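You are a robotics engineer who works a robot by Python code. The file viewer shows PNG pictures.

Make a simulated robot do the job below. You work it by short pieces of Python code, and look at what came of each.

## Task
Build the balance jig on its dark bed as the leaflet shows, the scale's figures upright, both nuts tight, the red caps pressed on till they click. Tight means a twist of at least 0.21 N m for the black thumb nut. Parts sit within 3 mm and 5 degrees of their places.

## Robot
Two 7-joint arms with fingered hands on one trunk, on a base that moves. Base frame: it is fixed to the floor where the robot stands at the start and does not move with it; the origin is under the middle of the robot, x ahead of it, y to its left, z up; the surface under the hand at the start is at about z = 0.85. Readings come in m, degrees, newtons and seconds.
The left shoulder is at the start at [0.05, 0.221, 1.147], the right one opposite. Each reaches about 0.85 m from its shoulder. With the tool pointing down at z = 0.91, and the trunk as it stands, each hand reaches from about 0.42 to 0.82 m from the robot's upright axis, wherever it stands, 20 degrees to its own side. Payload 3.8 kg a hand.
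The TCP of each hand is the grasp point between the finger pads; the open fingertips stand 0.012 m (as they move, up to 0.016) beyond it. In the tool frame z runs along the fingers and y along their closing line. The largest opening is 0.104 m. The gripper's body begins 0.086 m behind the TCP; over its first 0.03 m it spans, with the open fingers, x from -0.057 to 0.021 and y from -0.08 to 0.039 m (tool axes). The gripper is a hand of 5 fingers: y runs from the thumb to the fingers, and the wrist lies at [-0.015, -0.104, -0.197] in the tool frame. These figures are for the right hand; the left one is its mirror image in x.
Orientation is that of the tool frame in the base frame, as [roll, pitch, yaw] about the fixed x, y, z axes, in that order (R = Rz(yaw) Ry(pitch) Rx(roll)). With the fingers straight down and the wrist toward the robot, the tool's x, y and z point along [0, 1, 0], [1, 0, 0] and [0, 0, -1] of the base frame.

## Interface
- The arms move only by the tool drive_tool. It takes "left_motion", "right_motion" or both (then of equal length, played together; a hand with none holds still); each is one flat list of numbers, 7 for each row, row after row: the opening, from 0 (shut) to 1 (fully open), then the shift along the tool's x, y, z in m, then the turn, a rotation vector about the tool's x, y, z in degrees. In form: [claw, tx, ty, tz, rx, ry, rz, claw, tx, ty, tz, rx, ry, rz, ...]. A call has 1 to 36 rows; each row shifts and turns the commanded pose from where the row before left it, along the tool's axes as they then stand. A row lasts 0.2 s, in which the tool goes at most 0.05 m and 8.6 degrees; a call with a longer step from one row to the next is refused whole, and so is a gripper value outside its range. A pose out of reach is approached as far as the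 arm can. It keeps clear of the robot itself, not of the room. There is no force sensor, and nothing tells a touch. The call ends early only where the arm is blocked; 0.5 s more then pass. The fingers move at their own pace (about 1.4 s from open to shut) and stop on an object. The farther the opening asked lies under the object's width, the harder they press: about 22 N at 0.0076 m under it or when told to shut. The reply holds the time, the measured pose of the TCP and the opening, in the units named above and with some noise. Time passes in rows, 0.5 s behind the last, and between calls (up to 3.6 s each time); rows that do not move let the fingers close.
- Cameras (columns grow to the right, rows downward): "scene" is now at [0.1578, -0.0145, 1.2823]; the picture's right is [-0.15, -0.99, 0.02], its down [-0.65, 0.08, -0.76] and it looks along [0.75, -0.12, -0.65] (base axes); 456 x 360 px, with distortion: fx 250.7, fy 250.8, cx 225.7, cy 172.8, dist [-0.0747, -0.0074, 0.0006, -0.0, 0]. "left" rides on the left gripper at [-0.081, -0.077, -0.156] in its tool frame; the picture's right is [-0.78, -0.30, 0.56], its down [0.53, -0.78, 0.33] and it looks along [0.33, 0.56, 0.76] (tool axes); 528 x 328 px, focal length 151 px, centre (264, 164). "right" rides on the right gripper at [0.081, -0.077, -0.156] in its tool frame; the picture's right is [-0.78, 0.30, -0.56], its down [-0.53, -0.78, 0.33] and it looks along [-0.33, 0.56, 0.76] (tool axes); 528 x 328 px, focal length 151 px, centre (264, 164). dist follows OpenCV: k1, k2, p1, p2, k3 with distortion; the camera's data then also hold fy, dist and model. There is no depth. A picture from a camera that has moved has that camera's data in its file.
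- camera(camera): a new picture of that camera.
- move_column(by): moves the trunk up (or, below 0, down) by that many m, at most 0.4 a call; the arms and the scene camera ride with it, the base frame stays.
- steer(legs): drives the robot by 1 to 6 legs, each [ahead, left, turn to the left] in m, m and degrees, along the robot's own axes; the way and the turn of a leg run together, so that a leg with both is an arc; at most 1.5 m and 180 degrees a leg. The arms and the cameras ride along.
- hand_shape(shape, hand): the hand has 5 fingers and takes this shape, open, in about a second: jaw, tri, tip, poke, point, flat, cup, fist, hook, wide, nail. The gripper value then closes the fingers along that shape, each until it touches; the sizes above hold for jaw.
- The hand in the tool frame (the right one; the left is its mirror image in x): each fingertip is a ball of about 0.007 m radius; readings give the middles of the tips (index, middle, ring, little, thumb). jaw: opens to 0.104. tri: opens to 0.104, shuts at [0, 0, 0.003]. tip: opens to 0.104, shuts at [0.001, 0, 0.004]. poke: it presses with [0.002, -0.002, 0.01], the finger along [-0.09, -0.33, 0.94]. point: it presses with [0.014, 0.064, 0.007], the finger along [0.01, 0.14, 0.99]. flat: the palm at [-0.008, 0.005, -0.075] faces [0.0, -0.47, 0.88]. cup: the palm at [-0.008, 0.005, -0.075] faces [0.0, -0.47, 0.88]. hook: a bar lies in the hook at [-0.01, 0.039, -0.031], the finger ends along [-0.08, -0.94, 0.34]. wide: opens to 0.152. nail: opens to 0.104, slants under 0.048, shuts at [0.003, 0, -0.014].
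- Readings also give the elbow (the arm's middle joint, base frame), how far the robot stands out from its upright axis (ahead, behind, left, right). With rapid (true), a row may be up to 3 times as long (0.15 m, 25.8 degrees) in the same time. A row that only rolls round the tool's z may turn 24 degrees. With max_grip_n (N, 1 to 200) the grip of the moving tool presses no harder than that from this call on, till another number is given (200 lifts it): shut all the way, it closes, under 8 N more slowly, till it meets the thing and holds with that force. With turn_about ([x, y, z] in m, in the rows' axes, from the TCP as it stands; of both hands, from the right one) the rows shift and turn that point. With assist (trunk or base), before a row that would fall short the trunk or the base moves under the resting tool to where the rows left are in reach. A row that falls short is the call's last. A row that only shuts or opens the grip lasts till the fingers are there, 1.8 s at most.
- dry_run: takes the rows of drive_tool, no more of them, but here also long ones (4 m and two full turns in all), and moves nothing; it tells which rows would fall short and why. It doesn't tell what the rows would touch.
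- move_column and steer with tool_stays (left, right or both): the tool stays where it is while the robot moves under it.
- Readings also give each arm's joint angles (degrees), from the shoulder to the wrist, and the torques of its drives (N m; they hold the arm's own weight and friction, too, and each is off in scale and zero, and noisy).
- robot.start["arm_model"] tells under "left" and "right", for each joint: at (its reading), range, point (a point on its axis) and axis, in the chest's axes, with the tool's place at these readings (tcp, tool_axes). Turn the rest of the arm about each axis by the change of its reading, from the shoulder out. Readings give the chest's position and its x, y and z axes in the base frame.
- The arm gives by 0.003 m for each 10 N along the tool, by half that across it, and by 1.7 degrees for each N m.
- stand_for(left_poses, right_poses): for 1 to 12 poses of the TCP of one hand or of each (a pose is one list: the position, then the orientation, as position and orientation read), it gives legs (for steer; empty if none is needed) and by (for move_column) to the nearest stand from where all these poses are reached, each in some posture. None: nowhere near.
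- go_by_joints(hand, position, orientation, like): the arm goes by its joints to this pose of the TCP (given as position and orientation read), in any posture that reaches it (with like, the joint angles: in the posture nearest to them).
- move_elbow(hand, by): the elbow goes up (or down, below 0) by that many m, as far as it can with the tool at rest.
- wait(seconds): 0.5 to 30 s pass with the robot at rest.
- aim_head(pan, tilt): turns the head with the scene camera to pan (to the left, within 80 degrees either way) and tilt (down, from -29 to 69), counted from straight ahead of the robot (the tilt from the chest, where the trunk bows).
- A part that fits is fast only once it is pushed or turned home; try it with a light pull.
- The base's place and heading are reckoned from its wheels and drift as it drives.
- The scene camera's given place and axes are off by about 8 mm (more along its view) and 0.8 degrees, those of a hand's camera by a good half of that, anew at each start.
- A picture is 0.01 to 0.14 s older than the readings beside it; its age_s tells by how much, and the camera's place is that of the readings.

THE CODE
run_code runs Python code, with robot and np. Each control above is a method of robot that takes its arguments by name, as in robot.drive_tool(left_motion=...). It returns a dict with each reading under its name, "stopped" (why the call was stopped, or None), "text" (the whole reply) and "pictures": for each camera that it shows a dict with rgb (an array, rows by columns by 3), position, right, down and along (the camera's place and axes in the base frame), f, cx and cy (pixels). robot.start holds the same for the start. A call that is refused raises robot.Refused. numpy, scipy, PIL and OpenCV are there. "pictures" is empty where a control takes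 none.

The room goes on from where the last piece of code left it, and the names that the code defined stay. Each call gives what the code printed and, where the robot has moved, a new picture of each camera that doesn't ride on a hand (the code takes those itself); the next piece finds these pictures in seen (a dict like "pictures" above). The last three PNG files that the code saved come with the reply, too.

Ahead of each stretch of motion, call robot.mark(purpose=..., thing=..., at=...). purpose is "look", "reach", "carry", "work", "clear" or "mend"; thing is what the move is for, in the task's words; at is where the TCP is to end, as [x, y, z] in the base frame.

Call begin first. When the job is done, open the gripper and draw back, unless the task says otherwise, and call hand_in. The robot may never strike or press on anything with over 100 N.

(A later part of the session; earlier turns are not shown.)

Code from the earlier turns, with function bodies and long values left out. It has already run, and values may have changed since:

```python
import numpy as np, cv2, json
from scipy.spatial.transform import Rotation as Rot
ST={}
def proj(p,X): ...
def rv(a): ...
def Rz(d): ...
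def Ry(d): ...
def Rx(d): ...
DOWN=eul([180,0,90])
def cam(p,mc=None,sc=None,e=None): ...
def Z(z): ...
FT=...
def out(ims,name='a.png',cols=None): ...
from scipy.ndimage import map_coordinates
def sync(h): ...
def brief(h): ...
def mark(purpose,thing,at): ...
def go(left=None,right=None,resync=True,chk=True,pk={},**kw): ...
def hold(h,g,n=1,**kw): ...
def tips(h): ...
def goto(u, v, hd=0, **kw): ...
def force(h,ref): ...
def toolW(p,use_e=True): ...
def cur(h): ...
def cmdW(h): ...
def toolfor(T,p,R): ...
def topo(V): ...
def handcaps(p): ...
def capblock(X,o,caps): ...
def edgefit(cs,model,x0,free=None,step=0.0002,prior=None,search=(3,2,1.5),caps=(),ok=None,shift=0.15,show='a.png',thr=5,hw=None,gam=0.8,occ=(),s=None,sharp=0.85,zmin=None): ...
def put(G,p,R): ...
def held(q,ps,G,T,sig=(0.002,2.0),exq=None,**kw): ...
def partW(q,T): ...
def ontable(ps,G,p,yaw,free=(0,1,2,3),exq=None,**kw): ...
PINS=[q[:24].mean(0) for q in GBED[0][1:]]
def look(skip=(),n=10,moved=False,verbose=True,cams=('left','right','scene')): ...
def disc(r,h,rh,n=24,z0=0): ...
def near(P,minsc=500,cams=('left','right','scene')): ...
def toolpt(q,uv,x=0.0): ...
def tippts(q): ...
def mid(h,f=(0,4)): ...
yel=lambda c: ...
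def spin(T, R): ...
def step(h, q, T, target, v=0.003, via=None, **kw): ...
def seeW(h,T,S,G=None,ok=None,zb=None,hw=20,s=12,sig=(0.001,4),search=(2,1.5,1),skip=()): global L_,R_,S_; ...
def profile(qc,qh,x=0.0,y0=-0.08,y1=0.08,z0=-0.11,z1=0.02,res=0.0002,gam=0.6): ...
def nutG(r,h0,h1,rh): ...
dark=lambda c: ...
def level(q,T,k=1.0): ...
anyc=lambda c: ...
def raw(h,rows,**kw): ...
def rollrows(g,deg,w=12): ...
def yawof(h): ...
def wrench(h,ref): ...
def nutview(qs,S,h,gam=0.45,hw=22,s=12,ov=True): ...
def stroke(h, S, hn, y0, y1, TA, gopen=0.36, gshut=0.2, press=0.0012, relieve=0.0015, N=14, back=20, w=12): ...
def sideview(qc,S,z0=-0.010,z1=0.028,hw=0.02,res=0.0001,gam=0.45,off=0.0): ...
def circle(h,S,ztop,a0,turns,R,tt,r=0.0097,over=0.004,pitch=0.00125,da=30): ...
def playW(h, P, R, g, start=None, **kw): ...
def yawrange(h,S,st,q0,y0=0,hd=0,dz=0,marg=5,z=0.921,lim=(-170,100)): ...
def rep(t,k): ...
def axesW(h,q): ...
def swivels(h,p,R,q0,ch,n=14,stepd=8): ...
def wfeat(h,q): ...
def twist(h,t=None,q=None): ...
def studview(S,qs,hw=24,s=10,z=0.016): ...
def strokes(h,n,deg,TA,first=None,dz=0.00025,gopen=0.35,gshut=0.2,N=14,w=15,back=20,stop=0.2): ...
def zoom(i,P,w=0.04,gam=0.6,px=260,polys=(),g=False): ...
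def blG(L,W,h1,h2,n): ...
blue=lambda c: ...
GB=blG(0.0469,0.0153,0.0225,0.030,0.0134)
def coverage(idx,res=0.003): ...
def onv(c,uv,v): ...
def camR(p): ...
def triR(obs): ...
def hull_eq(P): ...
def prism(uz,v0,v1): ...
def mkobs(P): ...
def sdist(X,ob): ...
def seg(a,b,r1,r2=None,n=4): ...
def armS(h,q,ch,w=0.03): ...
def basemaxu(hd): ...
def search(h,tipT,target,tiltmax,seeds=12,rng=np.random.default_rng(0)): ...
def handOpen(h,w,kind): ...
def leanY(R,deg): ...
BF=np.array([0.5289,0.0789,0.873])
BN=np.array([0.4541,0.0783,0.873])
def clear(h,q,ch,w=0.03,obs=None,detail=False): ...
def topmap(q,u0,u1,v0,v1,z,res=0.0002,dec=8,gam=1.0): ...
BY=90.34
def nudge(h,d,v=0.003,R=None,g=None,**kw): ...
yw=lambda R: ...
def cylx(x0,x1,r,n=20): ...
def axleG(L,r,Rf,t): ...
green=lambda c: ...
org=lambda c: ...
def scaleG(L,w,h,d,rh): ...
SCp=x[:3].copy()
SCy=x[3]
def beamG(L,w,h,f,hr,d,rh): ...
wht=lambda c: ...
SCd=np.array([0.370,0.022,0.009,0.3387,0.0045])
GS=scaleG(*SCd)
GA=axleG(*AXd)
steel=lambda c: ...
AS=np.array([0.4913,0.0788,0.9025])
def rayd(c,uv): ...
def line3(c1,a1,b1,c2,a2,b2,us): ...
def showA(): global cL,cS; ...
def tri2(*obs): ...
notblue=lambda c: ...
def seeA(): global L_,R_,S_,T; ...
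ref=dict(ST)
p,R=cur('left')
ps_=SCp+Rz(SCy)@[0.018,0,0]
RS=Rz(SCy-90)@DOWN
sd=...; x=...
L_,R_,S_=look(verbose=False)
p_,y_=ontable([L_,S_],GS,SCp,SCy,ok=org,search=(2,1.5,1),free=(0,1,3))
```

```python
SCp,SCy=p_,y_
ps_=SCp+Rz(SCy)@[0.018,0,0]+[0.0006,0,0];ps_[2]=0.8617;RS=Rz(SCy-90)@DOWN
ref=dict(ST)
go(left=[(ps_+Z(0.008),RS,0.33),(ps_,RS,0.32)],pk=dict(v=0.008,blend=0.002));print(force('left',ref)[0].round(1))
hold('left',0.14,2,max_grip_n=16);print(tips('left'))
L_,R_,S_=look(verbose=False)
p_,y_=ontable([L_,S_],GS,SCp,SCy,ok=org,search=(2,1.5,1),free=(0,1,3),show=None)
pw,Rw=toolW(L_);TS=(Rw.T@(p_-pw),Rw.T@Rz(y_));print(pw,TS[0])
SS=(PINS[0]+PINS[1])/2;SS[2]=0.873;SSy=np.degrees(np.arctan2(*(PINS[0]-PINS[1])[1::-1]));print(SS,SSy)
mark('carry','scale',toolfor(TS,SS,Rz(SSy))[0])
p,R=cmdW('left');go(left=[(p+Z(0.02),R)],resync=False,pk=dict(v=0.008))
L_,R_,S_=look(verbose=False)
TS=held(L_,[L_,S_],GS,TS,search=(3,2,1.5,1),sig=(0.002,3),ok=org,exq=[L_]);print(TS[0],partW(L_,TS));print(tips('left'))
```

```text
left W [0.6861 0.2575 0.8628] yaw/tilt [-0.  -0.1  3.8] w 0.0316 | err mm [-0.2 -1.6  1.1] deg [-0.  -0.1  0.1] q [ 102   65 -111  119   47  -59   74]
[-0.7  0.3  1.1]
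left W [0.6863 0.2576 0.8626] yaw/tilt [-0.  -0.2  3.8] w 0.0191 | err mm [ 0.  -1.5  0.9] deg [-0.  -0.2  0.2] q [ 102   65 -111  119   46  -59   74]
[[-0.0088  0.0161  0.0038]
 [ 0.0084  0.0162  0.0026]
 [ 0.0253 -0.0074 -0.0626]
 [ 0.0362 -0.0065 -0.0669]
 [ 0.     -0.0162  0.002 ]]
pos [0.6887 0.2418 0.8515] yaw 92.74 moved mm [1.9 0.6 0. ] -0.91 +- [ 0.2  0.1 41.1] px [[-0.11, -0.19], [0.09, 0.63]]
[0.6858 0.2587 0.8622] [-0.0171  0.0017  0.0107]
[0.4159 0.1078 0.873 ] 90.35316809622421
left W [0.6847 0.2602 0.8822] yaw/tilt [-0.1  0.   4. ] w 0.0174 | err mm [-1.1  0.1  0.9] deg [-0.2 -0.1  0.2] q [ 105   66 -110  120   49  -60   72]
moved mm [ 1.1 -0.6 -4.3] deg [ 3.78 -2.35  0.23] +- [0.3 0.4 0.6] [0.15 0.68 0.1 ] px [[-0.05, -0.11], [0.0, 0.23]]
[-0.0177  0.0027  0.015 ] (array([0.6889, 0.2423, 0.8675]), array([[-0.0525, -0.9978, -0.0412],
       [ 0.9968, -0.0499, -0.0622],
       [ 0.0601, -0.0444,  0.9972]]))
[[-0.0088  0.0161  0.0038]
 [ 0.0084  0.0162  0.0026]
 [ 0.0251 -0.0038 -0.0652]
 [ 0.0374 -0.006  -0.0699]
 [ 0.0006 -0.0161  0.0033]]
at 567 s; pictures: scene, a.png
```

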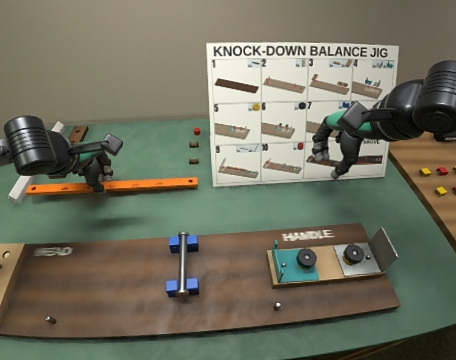

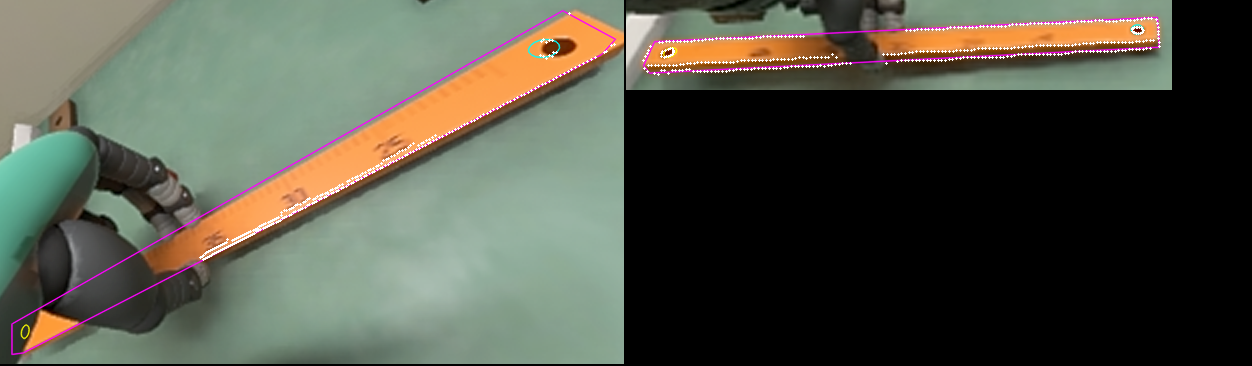

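```python
def fitS(ps,p,R,search=(6,4,3,2,1.5,1),show='a.png',sig=(0.004,5),**kw):
    sg_=[sig[0]]*3+[sig[1]]*3
    x,sd=edgefit([cam(q) for q in ps],lambda x:put(GS,p+x[:3],rv(np.radians(x[3:]))@R),np.zeros(6),step=[2e-4]*3+[.04,.2,.04],prior=[(i,0,sg_[i]) for i in range(6)],caps=sum([handcaps(q) for q in ps if q['cam']!='scene'],[]),ok=org,search=search,show=show,**kw)
    p=p+x[:3];R=rv(np.radians(x[3:]))@R
    print(p,np.degrees(Rot.from_matrix(R@Rz(-90)).as_rotvec()).round(2),'+-',(sd[:3]*1e3).round(1),sd[3:].round(2),edgefit.D.round(2).tolist());return p,R
for pit in (2.5,4,5.5):
    a,A=fitS([L_,S_],np.array([0.6885,0.2425,0.869]),Rx(pit)@Rz(93.5))
```

```text
[0.6848 0.2411 0.8705] [ 3.45 -0.75  2.91] +- [0.6 0.7 0.9] [0.19 0.83 0.1 ] [[0.03, 0.05], [0.0, -0.11]]
[0.684  0.2424 0.8714] [3.33 0.63 2.93] +- [0.3 0.4 0.4] [0.13 0.35 0.08] [[-0.03, 0.01], [0.09, -0.01]]
[0.6909 0.2419 0.8647] [  6.54 -20.45   2.77] +- [0.3 0.4 0.5] [0.2  0.47 0.08] [[0.09, 0.12], [-0.03, -0.29]]
at 567 s; pictures: a.png
```

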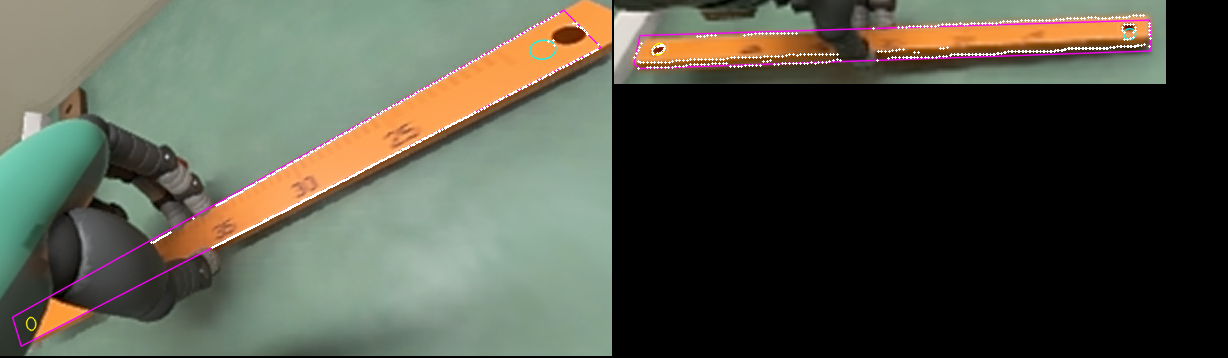

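```python
a,A=fitS([L_,S_],np.array([0.684,0.2424,0.8714]),rv(np.radians([3.33,0.63,2.93]))@Rz(90),search=(2,1.5,1),show='b.png')
pw,Rw=toolW(L_);TS=(Rw.T@(a-pw),Rw.T@A);print(TS[0])
# on the way: over the bed, where the base's retreat will leave it in front of the jig
pt,Rt=toolfor(TS,np.array([0.60,0.10,0.945]),Rz(SSy));p,R=cur('left')
go(left=[(p+Z(0.03),R),(p+np.array([-0.02,0,0.065]),Rt)],pk=dict(v=0.02,blend=0.01))
L_,R_,S_=look(verbose=False)
a,A=partW(L_,TS);a2,A2=fitS([L_,S_],a,A,search=(3,2,1.5,1));print(((a2-a)*1e3).round(1),np.degrees(Rot.from_matrix(A2@A.T).as_rotvec()).round(2))
```

```text
[0.6839 0.2425 0.8715] [3.34 0.67 2.94] +- [0.3 0.4 0.4] [0.13 0.35 0.08] [[-0.04, 0.01], [0.09, -0.0]]
[-0.0172 -0.0022  0.011 ]
left W [0.6647 0.259  0.9475] yaw/tilt [-3.3 -0.7  1.5] w 0.017 | err mm [-0.2 -0.8  0.1] deg [ 0.2 -0.1  0.2] q [ 110   73 -105  126   60  -63   64]
[0.6643 0.2405 0.9364] [-1.92 -1.92  0.24] +- [0.2 0.3 0.3] [0.09 0.33 0.06] [[0.06, 0.13], [0.04, -0.28]]
[ 0.9 -0.9 -0.9] [-2.14 -1.84 -0.33]
at 568 s; pictures: scene, b.png, a.png
```

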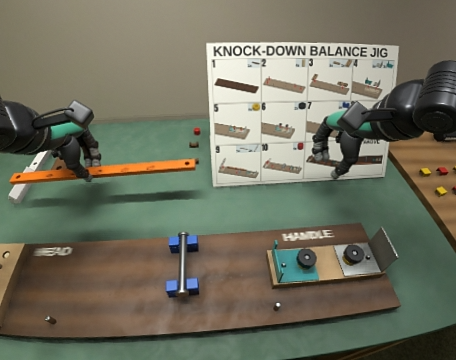

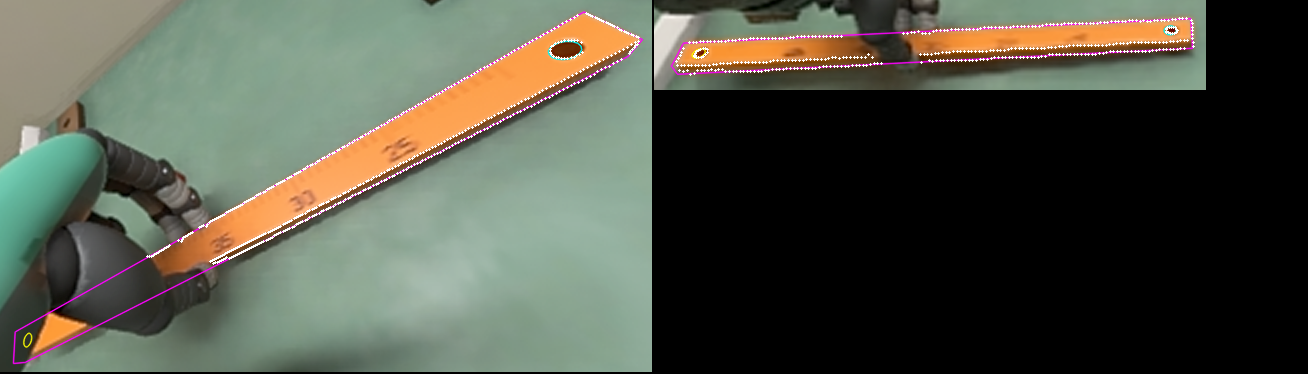

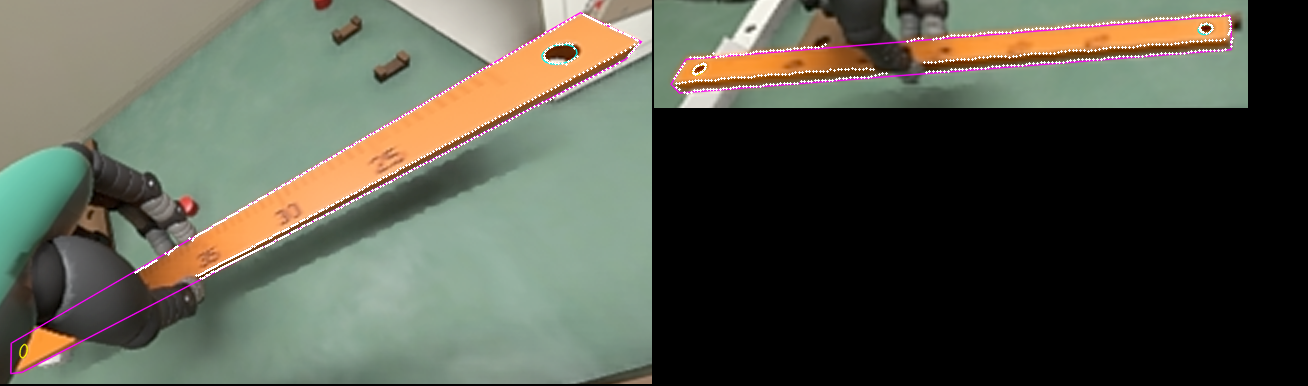

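```python
pw,Rw=toolW(L_);TS=(Rw.T@(a2-pw),Rw.T@A2)
goto(0.02,0.10)
L_,R_,S_=look(moved=True)
a,A=partW(L_,TS);a2,A2=fitS([L_,S_],a,A,search=(3,2,1.5,1),show=None);print(((a2-a)*1e3).round(1),np.degrees(Rot.from_matrix(A2@A.T).as_rotvec()).round(2))
pw,Rw=toolW(L_);TS=(Rw.T@(a2-pw),Rw.T@A2);print(TS[0]);brief('right')
pt,Rt=toolfor(TS,SS,Rz(SSy));print(pt,Rt.round(3))
go(left=[(pt+np.array([0.005,0.08,0.063]),Rt),(pt+Z(0.055),Rt),(pt+Z(0.030),Rt)],pk=dict(v=0.02,blend=0.02))
def seeS(show='a.png'):
    global L_,R_,S_,TS
    L_,R_,S_=look(verbose=False);a,A=partW(L_,TS);a2,A2=fitS([L_,R_,S_],a,A,search=(3,2,1.5,1),show=show,sig=(0.002,2.5))
    pw,Rw=toolW(L_);TS=(Rw.T@(a2-pw),Rw.T@A2);print('in hand',(TS[0]*1e3).round(1),np.degrees(Rot.from_matrix(A2@A.T).as_rotvec()).round(2))
    for s_,P_ in((1,PINS[0]),(-1,PINS[1])): print('hole-pin mm',((a2+A2@[s_*SCd[3]/2,0,0]-np.r_[P_[:2],0.873])*1e3).round(1))
    return a2,A2
a,A=seeS()
```

```text
base T [0.0278 0.1042 0.    ] hd -20.6 stopped None dt 1.9
stand 126 base [0.0254 0.1008]
  left pts 2 edges 274 med 0.20 tcp off [ 0.3 -0.7 -0. ]
  right pts 0 edges 255 med 0.09 tcp off [-0.4  0.4 -0.4]
  scene pts 2 edges 710 med 0.16
[0.5092 0.3096 0.9371] [-0.94 -1.31 -0.41] +- [0.2 0.3 0.3] [0.09 0.34 0.06] [[0.03, 0.06], [0.03, -0.18]]
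[-0.2 -0.1 -0.4] [ 0.98  0.47 -0.64]
[-0.0181 -0.0015  0.0124]
right W [ 0.4715 -0.1237  0.9696] yaw/tilt [ 0.2 -0.3 11.6] w 0.0324 | err mm [-6.5  0.4  0.3] deg [ 0.2 -0.3 -0.4] q [  92   80  -81  133 -115   66 -134]
[0.4168 0.1264 0.8846] [[-0.041  0.999 -0.011]
 [ 0.998  0.04  -0.041]
 [-0.04  -0.013 -0.999]]
left W [0.4198 0.1237 0.9134] yaw/tilt [-2.7  0.7  2.1] w 0.0172 | err mm [ 3.  -2.7 -1.2] deg [-0.4 -0.  -0.2] q [ 105   36 -103  133   52  -85  105]
[0.4173 0.1079 0.9021] [ 1.85 -4.21  0.04] +- [0.1 0.2 0.3] [0.09 0.31 0.03] [[0.08, 0.14], [0.0, -0.06], [0.01, -0.11]]
in hand [-17.3  -1.3  12.5] [ 2.13 -4.31 -0.17]
hole-pin mm [ 2.2  0.2 34.6]
hole-pin mm [ 0.7  0.2 23.7]
at 574 s; pictures: scene, a.png
```

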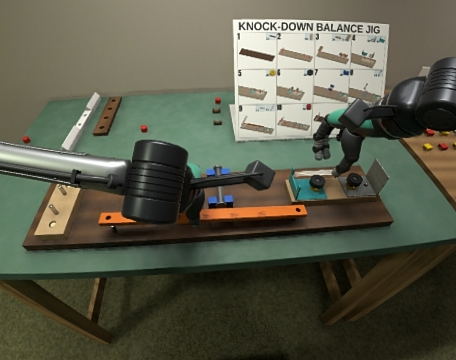

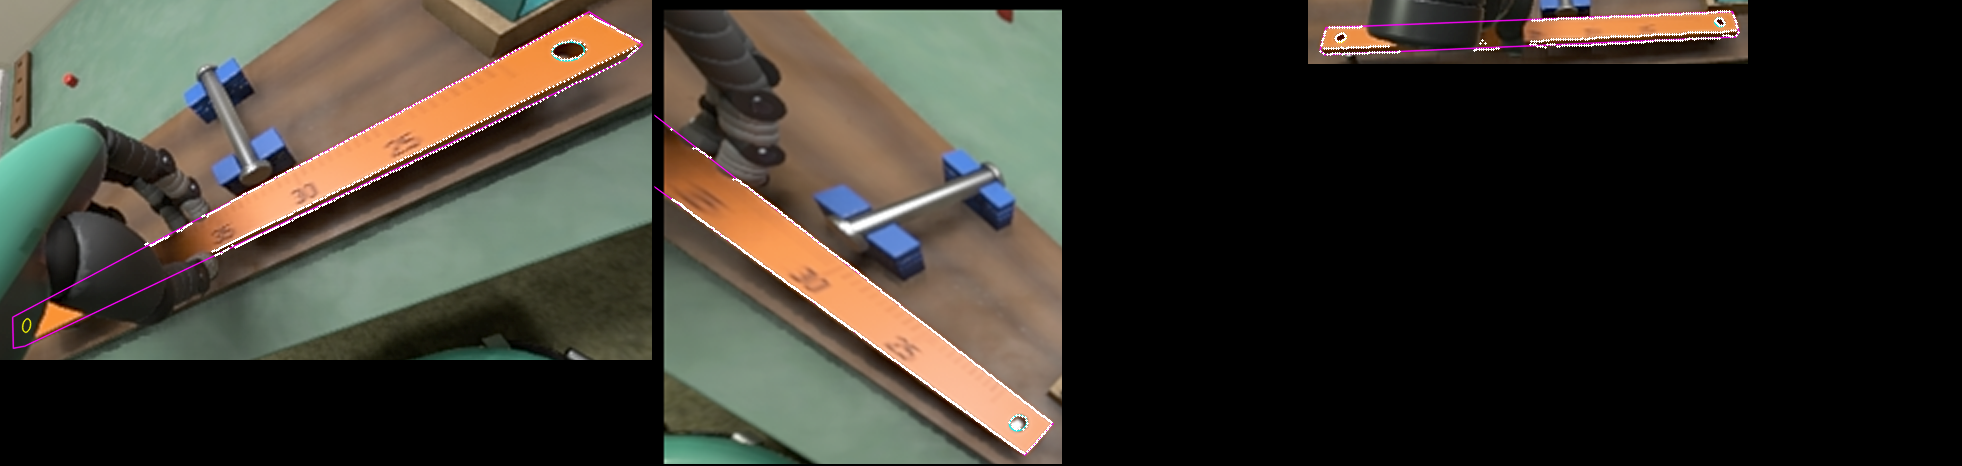

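```python
mark('work','scale',pt)
def stepS(dz,pitch=0.0,kroll=0.7,v=0.003,resync=True,bias=(0,0,0),**kw):
    # bring the scale over its pins, middle dz above the bed, left end raised by pitch
    a,A=partW(L_,TS);rvv=np.degrees(Rot.from_matrix(A@Rz(-SSy)).as_rotvec())
    Rp=rv(np.radians([pitch,rvv[1]*(1-kroll),0]))@Rz(SSy);pt,Rt=toolfor(TS,SS+Z(dz)+np.array(bias)*1e-3,Rp);ref=dict(ST)
    go(left=[(pt,Rt)],resync=resync,chk=False,pk=dict(v=v,w=1.5,blend=0.001),**kw);print('F',force('left',ref)[0].round(1))
stepS(0.0255,pitch=1.0)
a,A=seeS()
```

```text
left W [0.4161 0.1265 0.911 ] yaw/tilt [-3.1  3.8  2.6] w 0.0169 | err mm [-1.   0.7  1.1] deg [ 0.3  0.  -0. ] q [ 104   36 -103  132   54  -83  104]
F [-0.5  1.2  2.4]
[0.4175 0.1075 0.8967] [ 1.69 -5.42  1.12] +- [0.1 0.2 0.3] [0.1  0.31 0.03] [[0.1, 0.11], [-0.09, 0.0], [-0.03, -0.23]]
in hand [-17.7   0.4  15.2] [ 0.48 -4.08  0.7 ]
hole-pin mm [-0.8 -0.3 28.5]
hole-pin mm [ 4.2 -0.3 18.9]
at 576 s; pictures: scene, a.png
```

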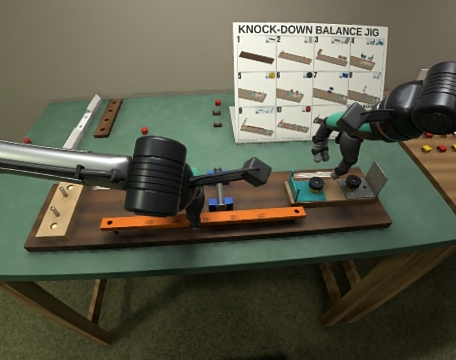

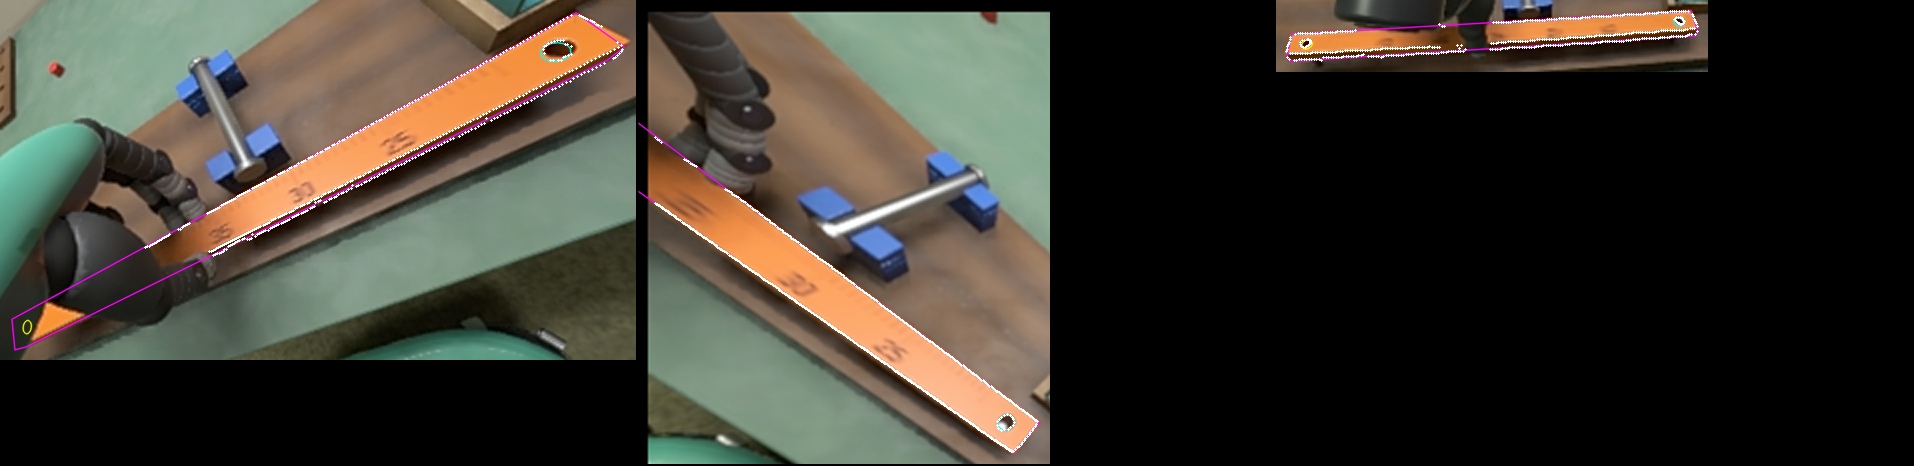

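```python
def costS(ps,p,R,G=None,okf=None):
    # mean colour gradient along the projected visible edges (higher is better)
    G=G or GS;pcs,cu=put(G,p,R);tot=0;n=0
    for q in ps:
        c=cam(q);im=q['rgb'].astype(float);o=c['position'];caps=sum([handcaps(k) for k in ps if k['cam']!='scene'],[]);X=[];D=[]
        for pc in pcs:
            E,eq=topo(pc)
            for a_,b_,n1,n2 in E:
                v=o-pc[a_];f1,f2=n1@v>0,n2@v>0
                if f1 or f2:
                    if f1 and f2 and n1@n2>0.85: continue
                    m=max(2,int(min(40,np.linalg.norm(pc[a_]-pc[b_])/0.002)));t=(np.arange(m)+.5)/m;X.append(pc[a_]+(pc[b_]-pc[a_])*t[:,None]);D.append(np.tile(pc[b_]-pc[a_],(m,1)))
        for r_,nn in cu: X.append(r_);D.append(np.roll(r_,-1,0)-np.roll(r_,1,0))
        X=np.vstack(X);D=np.vstack(D);D/=np.linalg.norm(D,axis=1)[:,None];k=~capblock(X,o,caps)&((X-o)@c['along']>0.02);X,D=X[k],D[k]
        u=proj(c,X);t=proj(c,X+D*1e-4)-u;t/=np.linalg.norm(t,axis=1)[:,None]+1e-12;nr=np.c_[t[:,1],-t[:,0]]
        k=(u[:,0]>2)&(u[:,0]<im.shape[1]-3)&(u[:,1]>2)&(u[:,1]<im.shape[0]-3);u,nr=u[k],nr[k]
        g=np.linalg.norm(np.stack([map_coordinates(im[...,ch],(u+nr*0.6).T[::-1],order=1)-map_coordinates(im[...,ch],(u-nr*0.6).T[::-1],order=1) for ch in range(3)],1),axis=1)
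        tot+=np.sqrt(g).sum()
    return tot
def multiS(ps,a,A,show='a.png'):
    res=[]
    for dp,dr,dz in((0,0,0),(-1,0,0.001),(1,0,0),(0,4,0.001),(0,-4,0),(-1,4,0.002),(-2,2,0.002)):
        import io,contextlib
        with contextlib.redirect_stdout(io.StringIO()): p,R=fitS(ps,a+Z(dz),rv(np.radians([dp,dr,0]))@A,search=(3,2,1.5,1),show=None,sig=(0.003,5))
        res.append((costS(ps,p,R),p,R))
    res.sort(key=lambda r:-r[0]);print([round(r[0]) for r in res])
    return fitS(ps,res[0][1],res[0][2],search=(1.5,1),show=show,sig=(0.003,5))
def seeS(show='a.png',new=True):
    global L_,R_,S_,TS
    if new: L_,R_,S_=look(verbose=False)
    a,A=partW(L_,TS);a2,A2=multiS([L_,R_,S_],a,A,show)
    pw,Rw=toolW(L_);TS=(Rw.T@(a2-pw),Rw.T@A2);print('in hand',(TS[0]*1e3).round(1),np.degrees(Rot.from_matrix(A2@A.T).as_rotvec()).round(2))
    for s_,P_ in((1,PINS[0]),(-1,PINS[1])): print('hole-pin mm',((a2+A2@[s_*SCd[3]/2,0,0]-np.r_[P_[:2],0.873])*1e3).round(1))
    out([zoom(L_,PINS[1],w=0.02,px=200),zoom(R_,PINS[1],w=0.02,px=200),zoom(S_,PINS[1],w=0.02,px=200),zoom(S_,PINS[0],w=0.02,px=200)],'b.png')
    return a2,A2
a,A=seeS(new=False);print(tips('left'))
```

```text
[3173, 2889, 2886, 2886, 2883, 2873, 2799]
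[0.4154 0.1082 0.8995] [1.56 4.64 1.3 ] +- [0.1 0.2 0.3] [0.09 0.35 0.04] [[-0.02, 0.14], [0.14, 0.03], [0.08, -0.01]]
in hand [-17.   -1.9  12.5] [-0.24 10.05  0.32]
hole-pin mm [-3.1  0.4 31.2]
hole-pin mm [ 2.1  0.5 21.7]
[[-0.008   0.0157  0.0037]
 [ 0.0082  0.0163  0.0043]
 [ 0.0251 -0.0038 -0.0652]
 [ 0.0374 -0.006  -0.0699]
 [-0.0003 -0.0177  0.003 ]]
at 576 s; pictures: a.png, b.png
```

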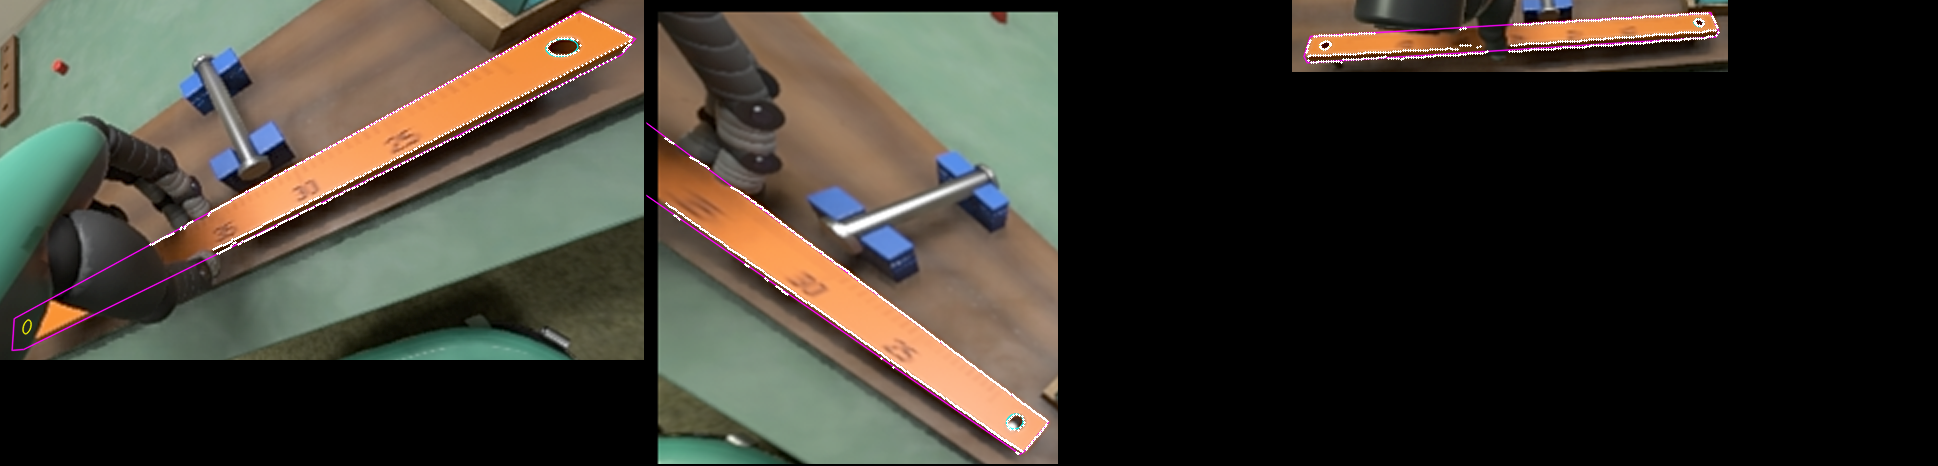

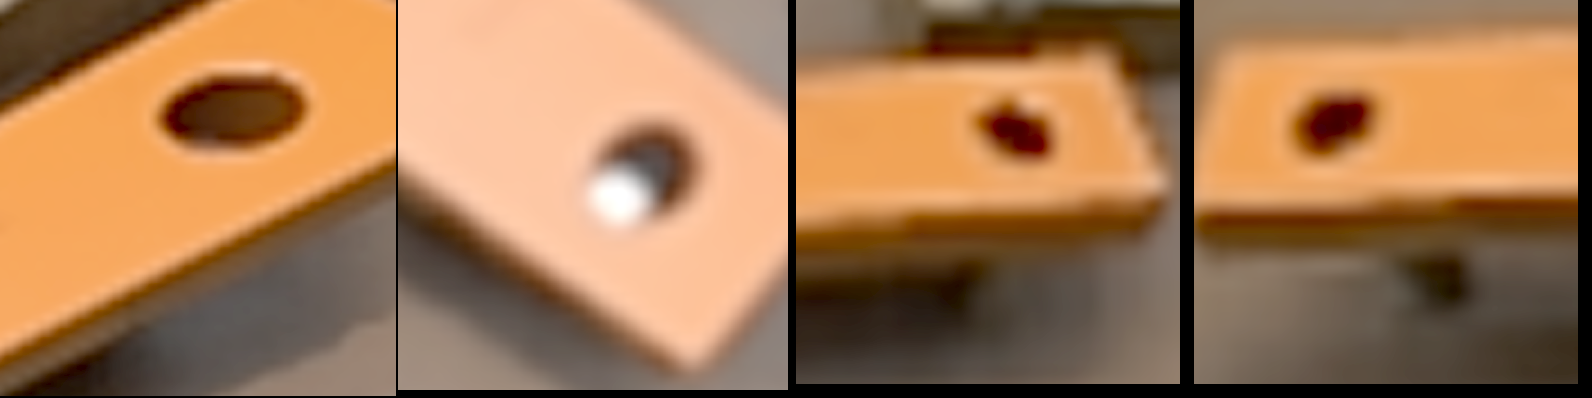

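```python
def nudgeS(dz,pitch,kroll=0.7,v=0.003,bias=(0,0,0)):
    a,A=partW(L_,TS);rvv=np.degrees(Rot.from_matrix(A@Rz(-SSy)).as_rotvec())
    Rp=rv(np.radians([pitch,rvv[1]*(1-kroll),0]))@Rz(SSy);pt,Rt=toolfor(TS,SS+Z(dz)+np.array(bias)*1e-3,Rp);pw,Rw=toolW(L_)
    nudge('left',(pt-pw)*1e3,v=v,R=Rt@Rw.T)
nudgeS(0.0255,1.5,kroll=0.8)
a,A=seeS()
```

```text
left W [0.4166 0.1257 0.9105] yaw/tilt [-3.   0.1  1.5] w 0.016 | err mm [-1.7  0.9  1.6] deg [0.6 0.1 0. ] q [ 104   36 -104  134   49  -84  106]
F [-0.1 -1.6 -2.8]
left W [0.4166 0.1257 0.9105] yaw/tilt [-3.   0.1  1.5] w 0.016 | err mm [-1.7  0.9  1.6] deg [0.6 0.1 0. ] q [ 104   36 -104  134   49  -84  106]
[3116, 3116, 3116, 3115, 3115, 2418, 2206]
[0.4155 0.1072 0.8982] [ 1.1  -1.45 -0.9 ] +- [0.1 0.2 0.3] [0.09 0.32 0.03] [[0.02, 0.09], [0.06, -0.01], [0.05, -0.12]]
in hand [-17.4  -2.   13.2] [-0.63 -2.44 -1.28]
hole-pin mm [ 3.3 -0.5 28.5]
hole-pin mm [-4.  -0.6 21.9]
at 577 s; pictures: scene, a.png, b.png
```

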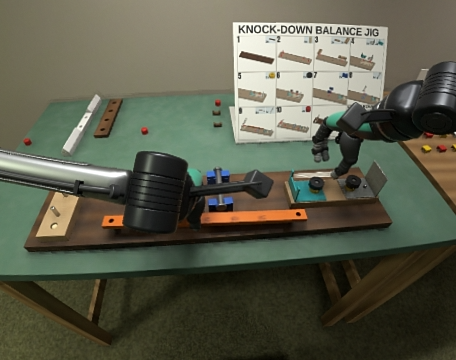

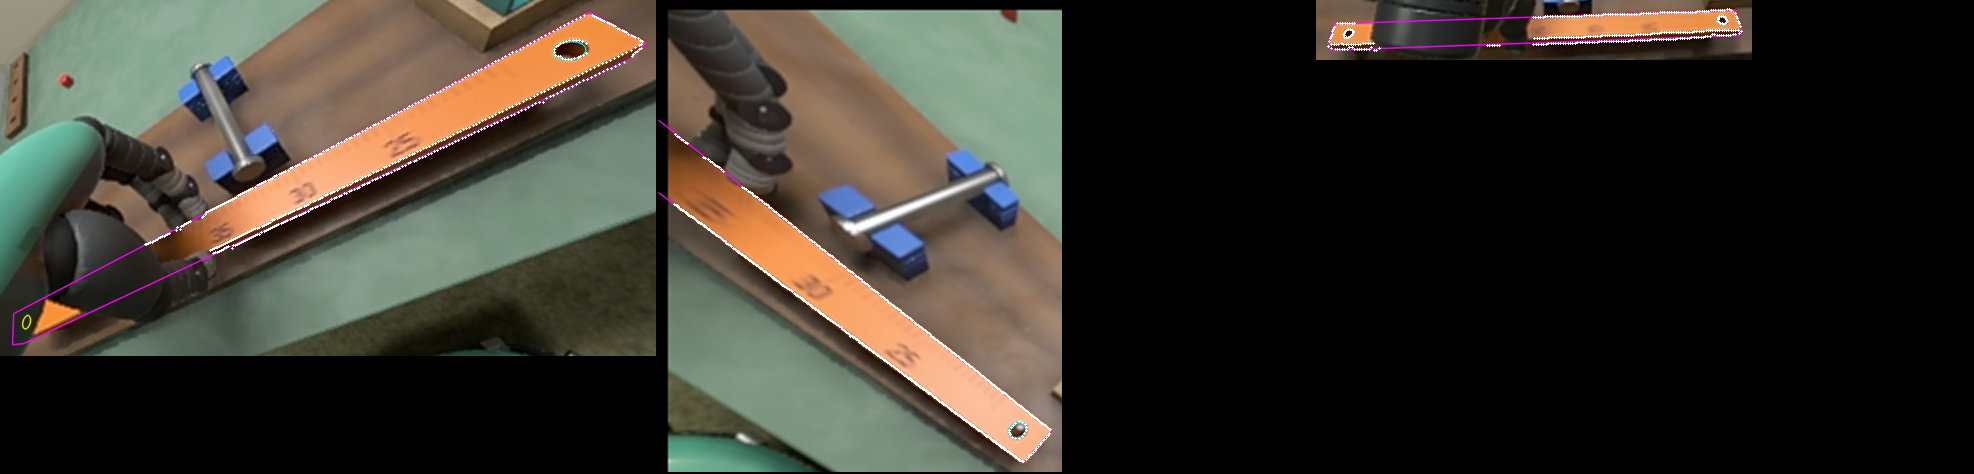

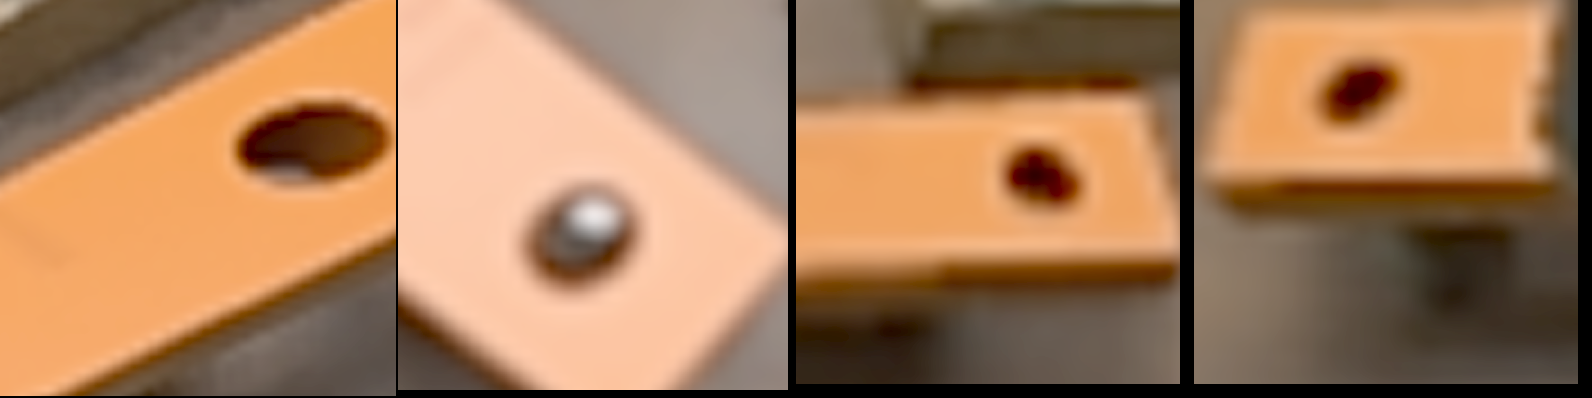

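```python
def pathS(steps,v=0.002,w=0.6):
    a,A=partW(L_,TS);rvv=np.degrees(Rot.from_matrix(A@Rz(-SSy)).as_rotvec());pw,Rw=toolW(L_);pc,Rc=cmdW('left');wp=[]
    for dz,pitch,dyaw in steps:
        Rp=rv(np.radians([pitch,rvv[1],dyaw]))@Rz(SSy);pt,Rt=toolfor(TS,SS+Z(dz),Rp);wp.append((pc+pt-pw,Rt@Rw.T@Rc))
    ref=dict(ST);go(left=wp,resync=False,chk=False,pk=dict(v=v,w=w,blend=0.0005));print('F',force('left',ref)[0].round(1))
pathS([(0.025,1.2,0),(0.0212,1.9,0)])
a,A=seeS()
```

```text
left W [0.4187 0.1269 0.9062] yaw/tilt [-2.6 -0.   2.8] w 0.017 | err mm [-0.   2.1  1.1] deg [0.3 0.  0.1] q [ 103   35 -105  133   49  -85  107]
F [ 0.3  0.2 -0. ]
[3000, 3000, 2999, 2963, 2518, 2457, 2457]
[0.4159 0.108  0.894 ] [ 4.05 -3.19  0.27] +- [0.1 0.2 0.3] [0.1  0.33 0.04] [[-0.02, 0.07], [0.11, 0.04], [0.04, -0.06]]
in hand [-17.6  -1.8  13.2] [ 2.42 -1.73 -0.11]
hole-pin mm [-0.1 -0.1 32.9]
hole-pin mm [0.1 0.5 9. ]
at 578 s; pictures: scene, a.png, b.png
```

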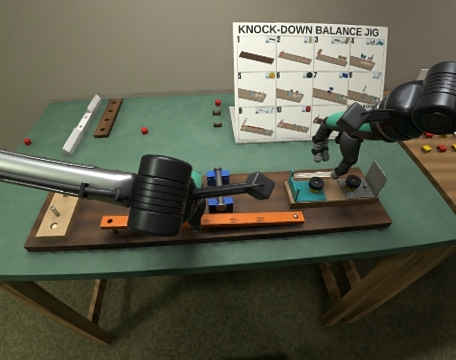

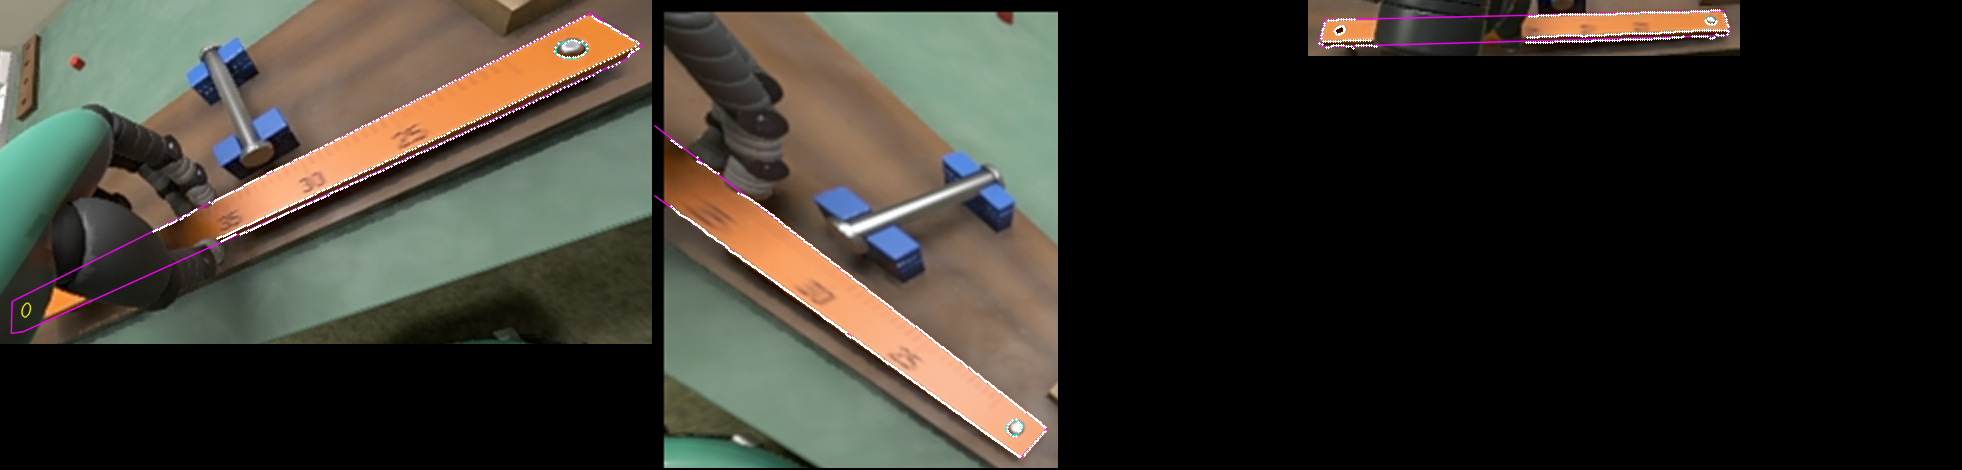

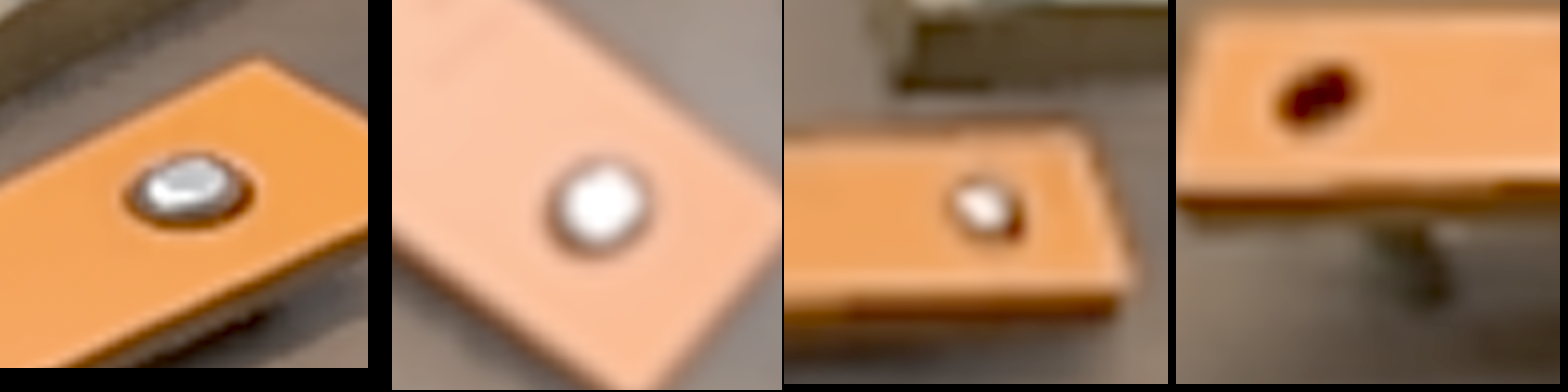

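```python
pathS([(0.0105,1.3,0)],v=0.004,w=1.0)
a,A=seeS()
```

```text
left W [0.4142 0.1257 0.8959] yaw/tilt [-5.  -0.1  2.8] w 0.0174 | err mm [-2.6  1.2  2. ] deg [ 0.6 -0.1  0.1] q [ 102   37 -106  134   45  -83  108]
F [-0.2 -0.  -3. ]
[2864, 2864, 2863, 2863, 2863, 2862, 2438]
[0.4153 0.1081 0.8843] [ 3.44 -3.29  0.98] +- [0.1 0.2 0.3] [0.11 0.35 0.04] [[0.06, 0.11], [-0.01, -0.02], [0.02, -0.14]]
in hand [-16.8  -1.9  13.5] [1.84 0.27 0.62]
hole-pin mm [-2.7  0.1 21.4]
hole-pin mm [1.6 0.6 1.3]
at 579 s; pictures: scene, a.png, b.png
```

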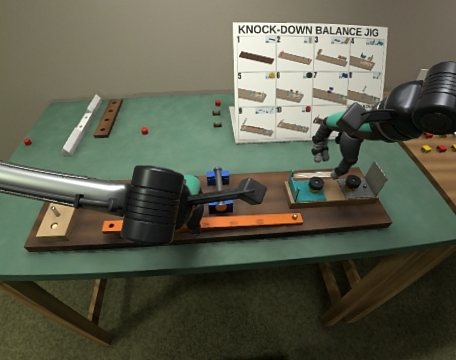

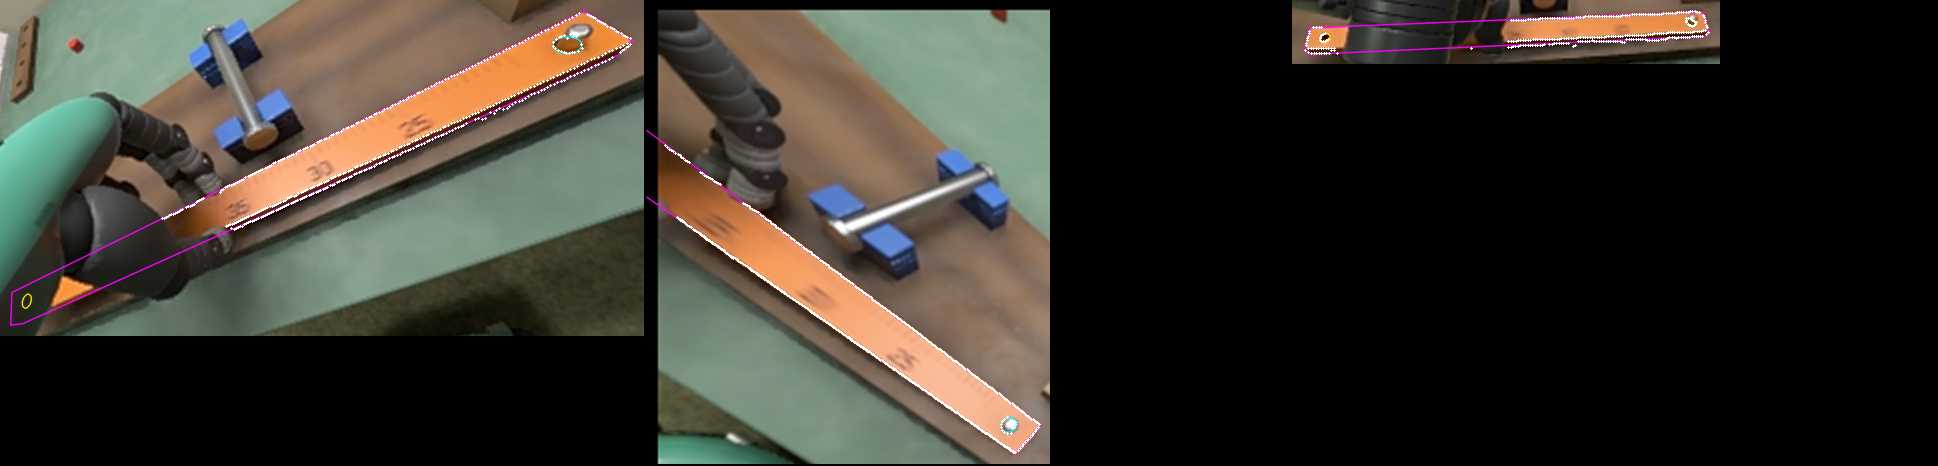

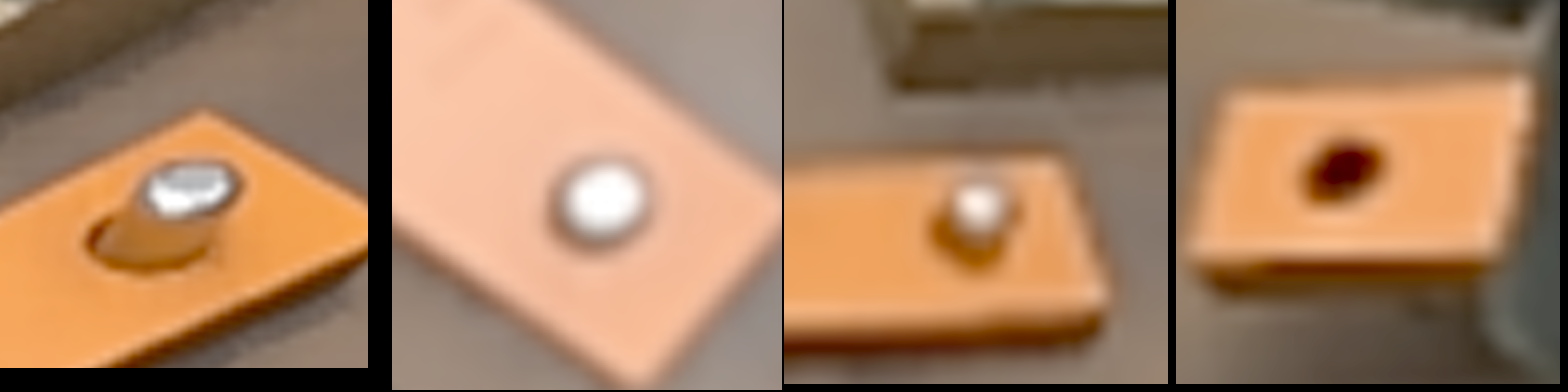

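```python
nudge('left',(0.8,0,-1),v=0.0006,R=Rz(-0.7))
a,A=seeS()
```

```text
left W [0.4185 0.1254 0.8953] yaw/tilt [-5.1 -0.3  2.4] w 0.0171 | err mm [-1.2  0.5  2. ] deg [ 0.5 -0.2  0.3] q [ 102   37 -106  134   45  -82  108]
F [ 0.3  0.4 -0.4]
left W [0.4185 0.1254 0.8953] yaw/tilt [-5.1 -0.3  2.4] w 0.0171 | err mm [-1.2  0.5  2. ] deg [ 0.5 -0.2  0.3] q [ 102   37 -106  134   45  -82  108]
[2832, 2832, 2832, 2832, 2832, 2832, 2831]
[0.4158 0.108  0.8845] [ 3.52 -3.81  0.84] +- [0.1 0.2 0.3] [0.1  0.34 0.04] [[0.06, 0.11], [-0.02, -0.01], [0.04, -0.12]]
in hand [-16.5  -1.9  12.6] [ 0.09 -0.47  0.39]
hole-pin mm [-1.8  0.1 21.8]
hole-pin mm [1.7 0.5 1.2]
at 580 s; pictures: scene, a.png, b.png
```

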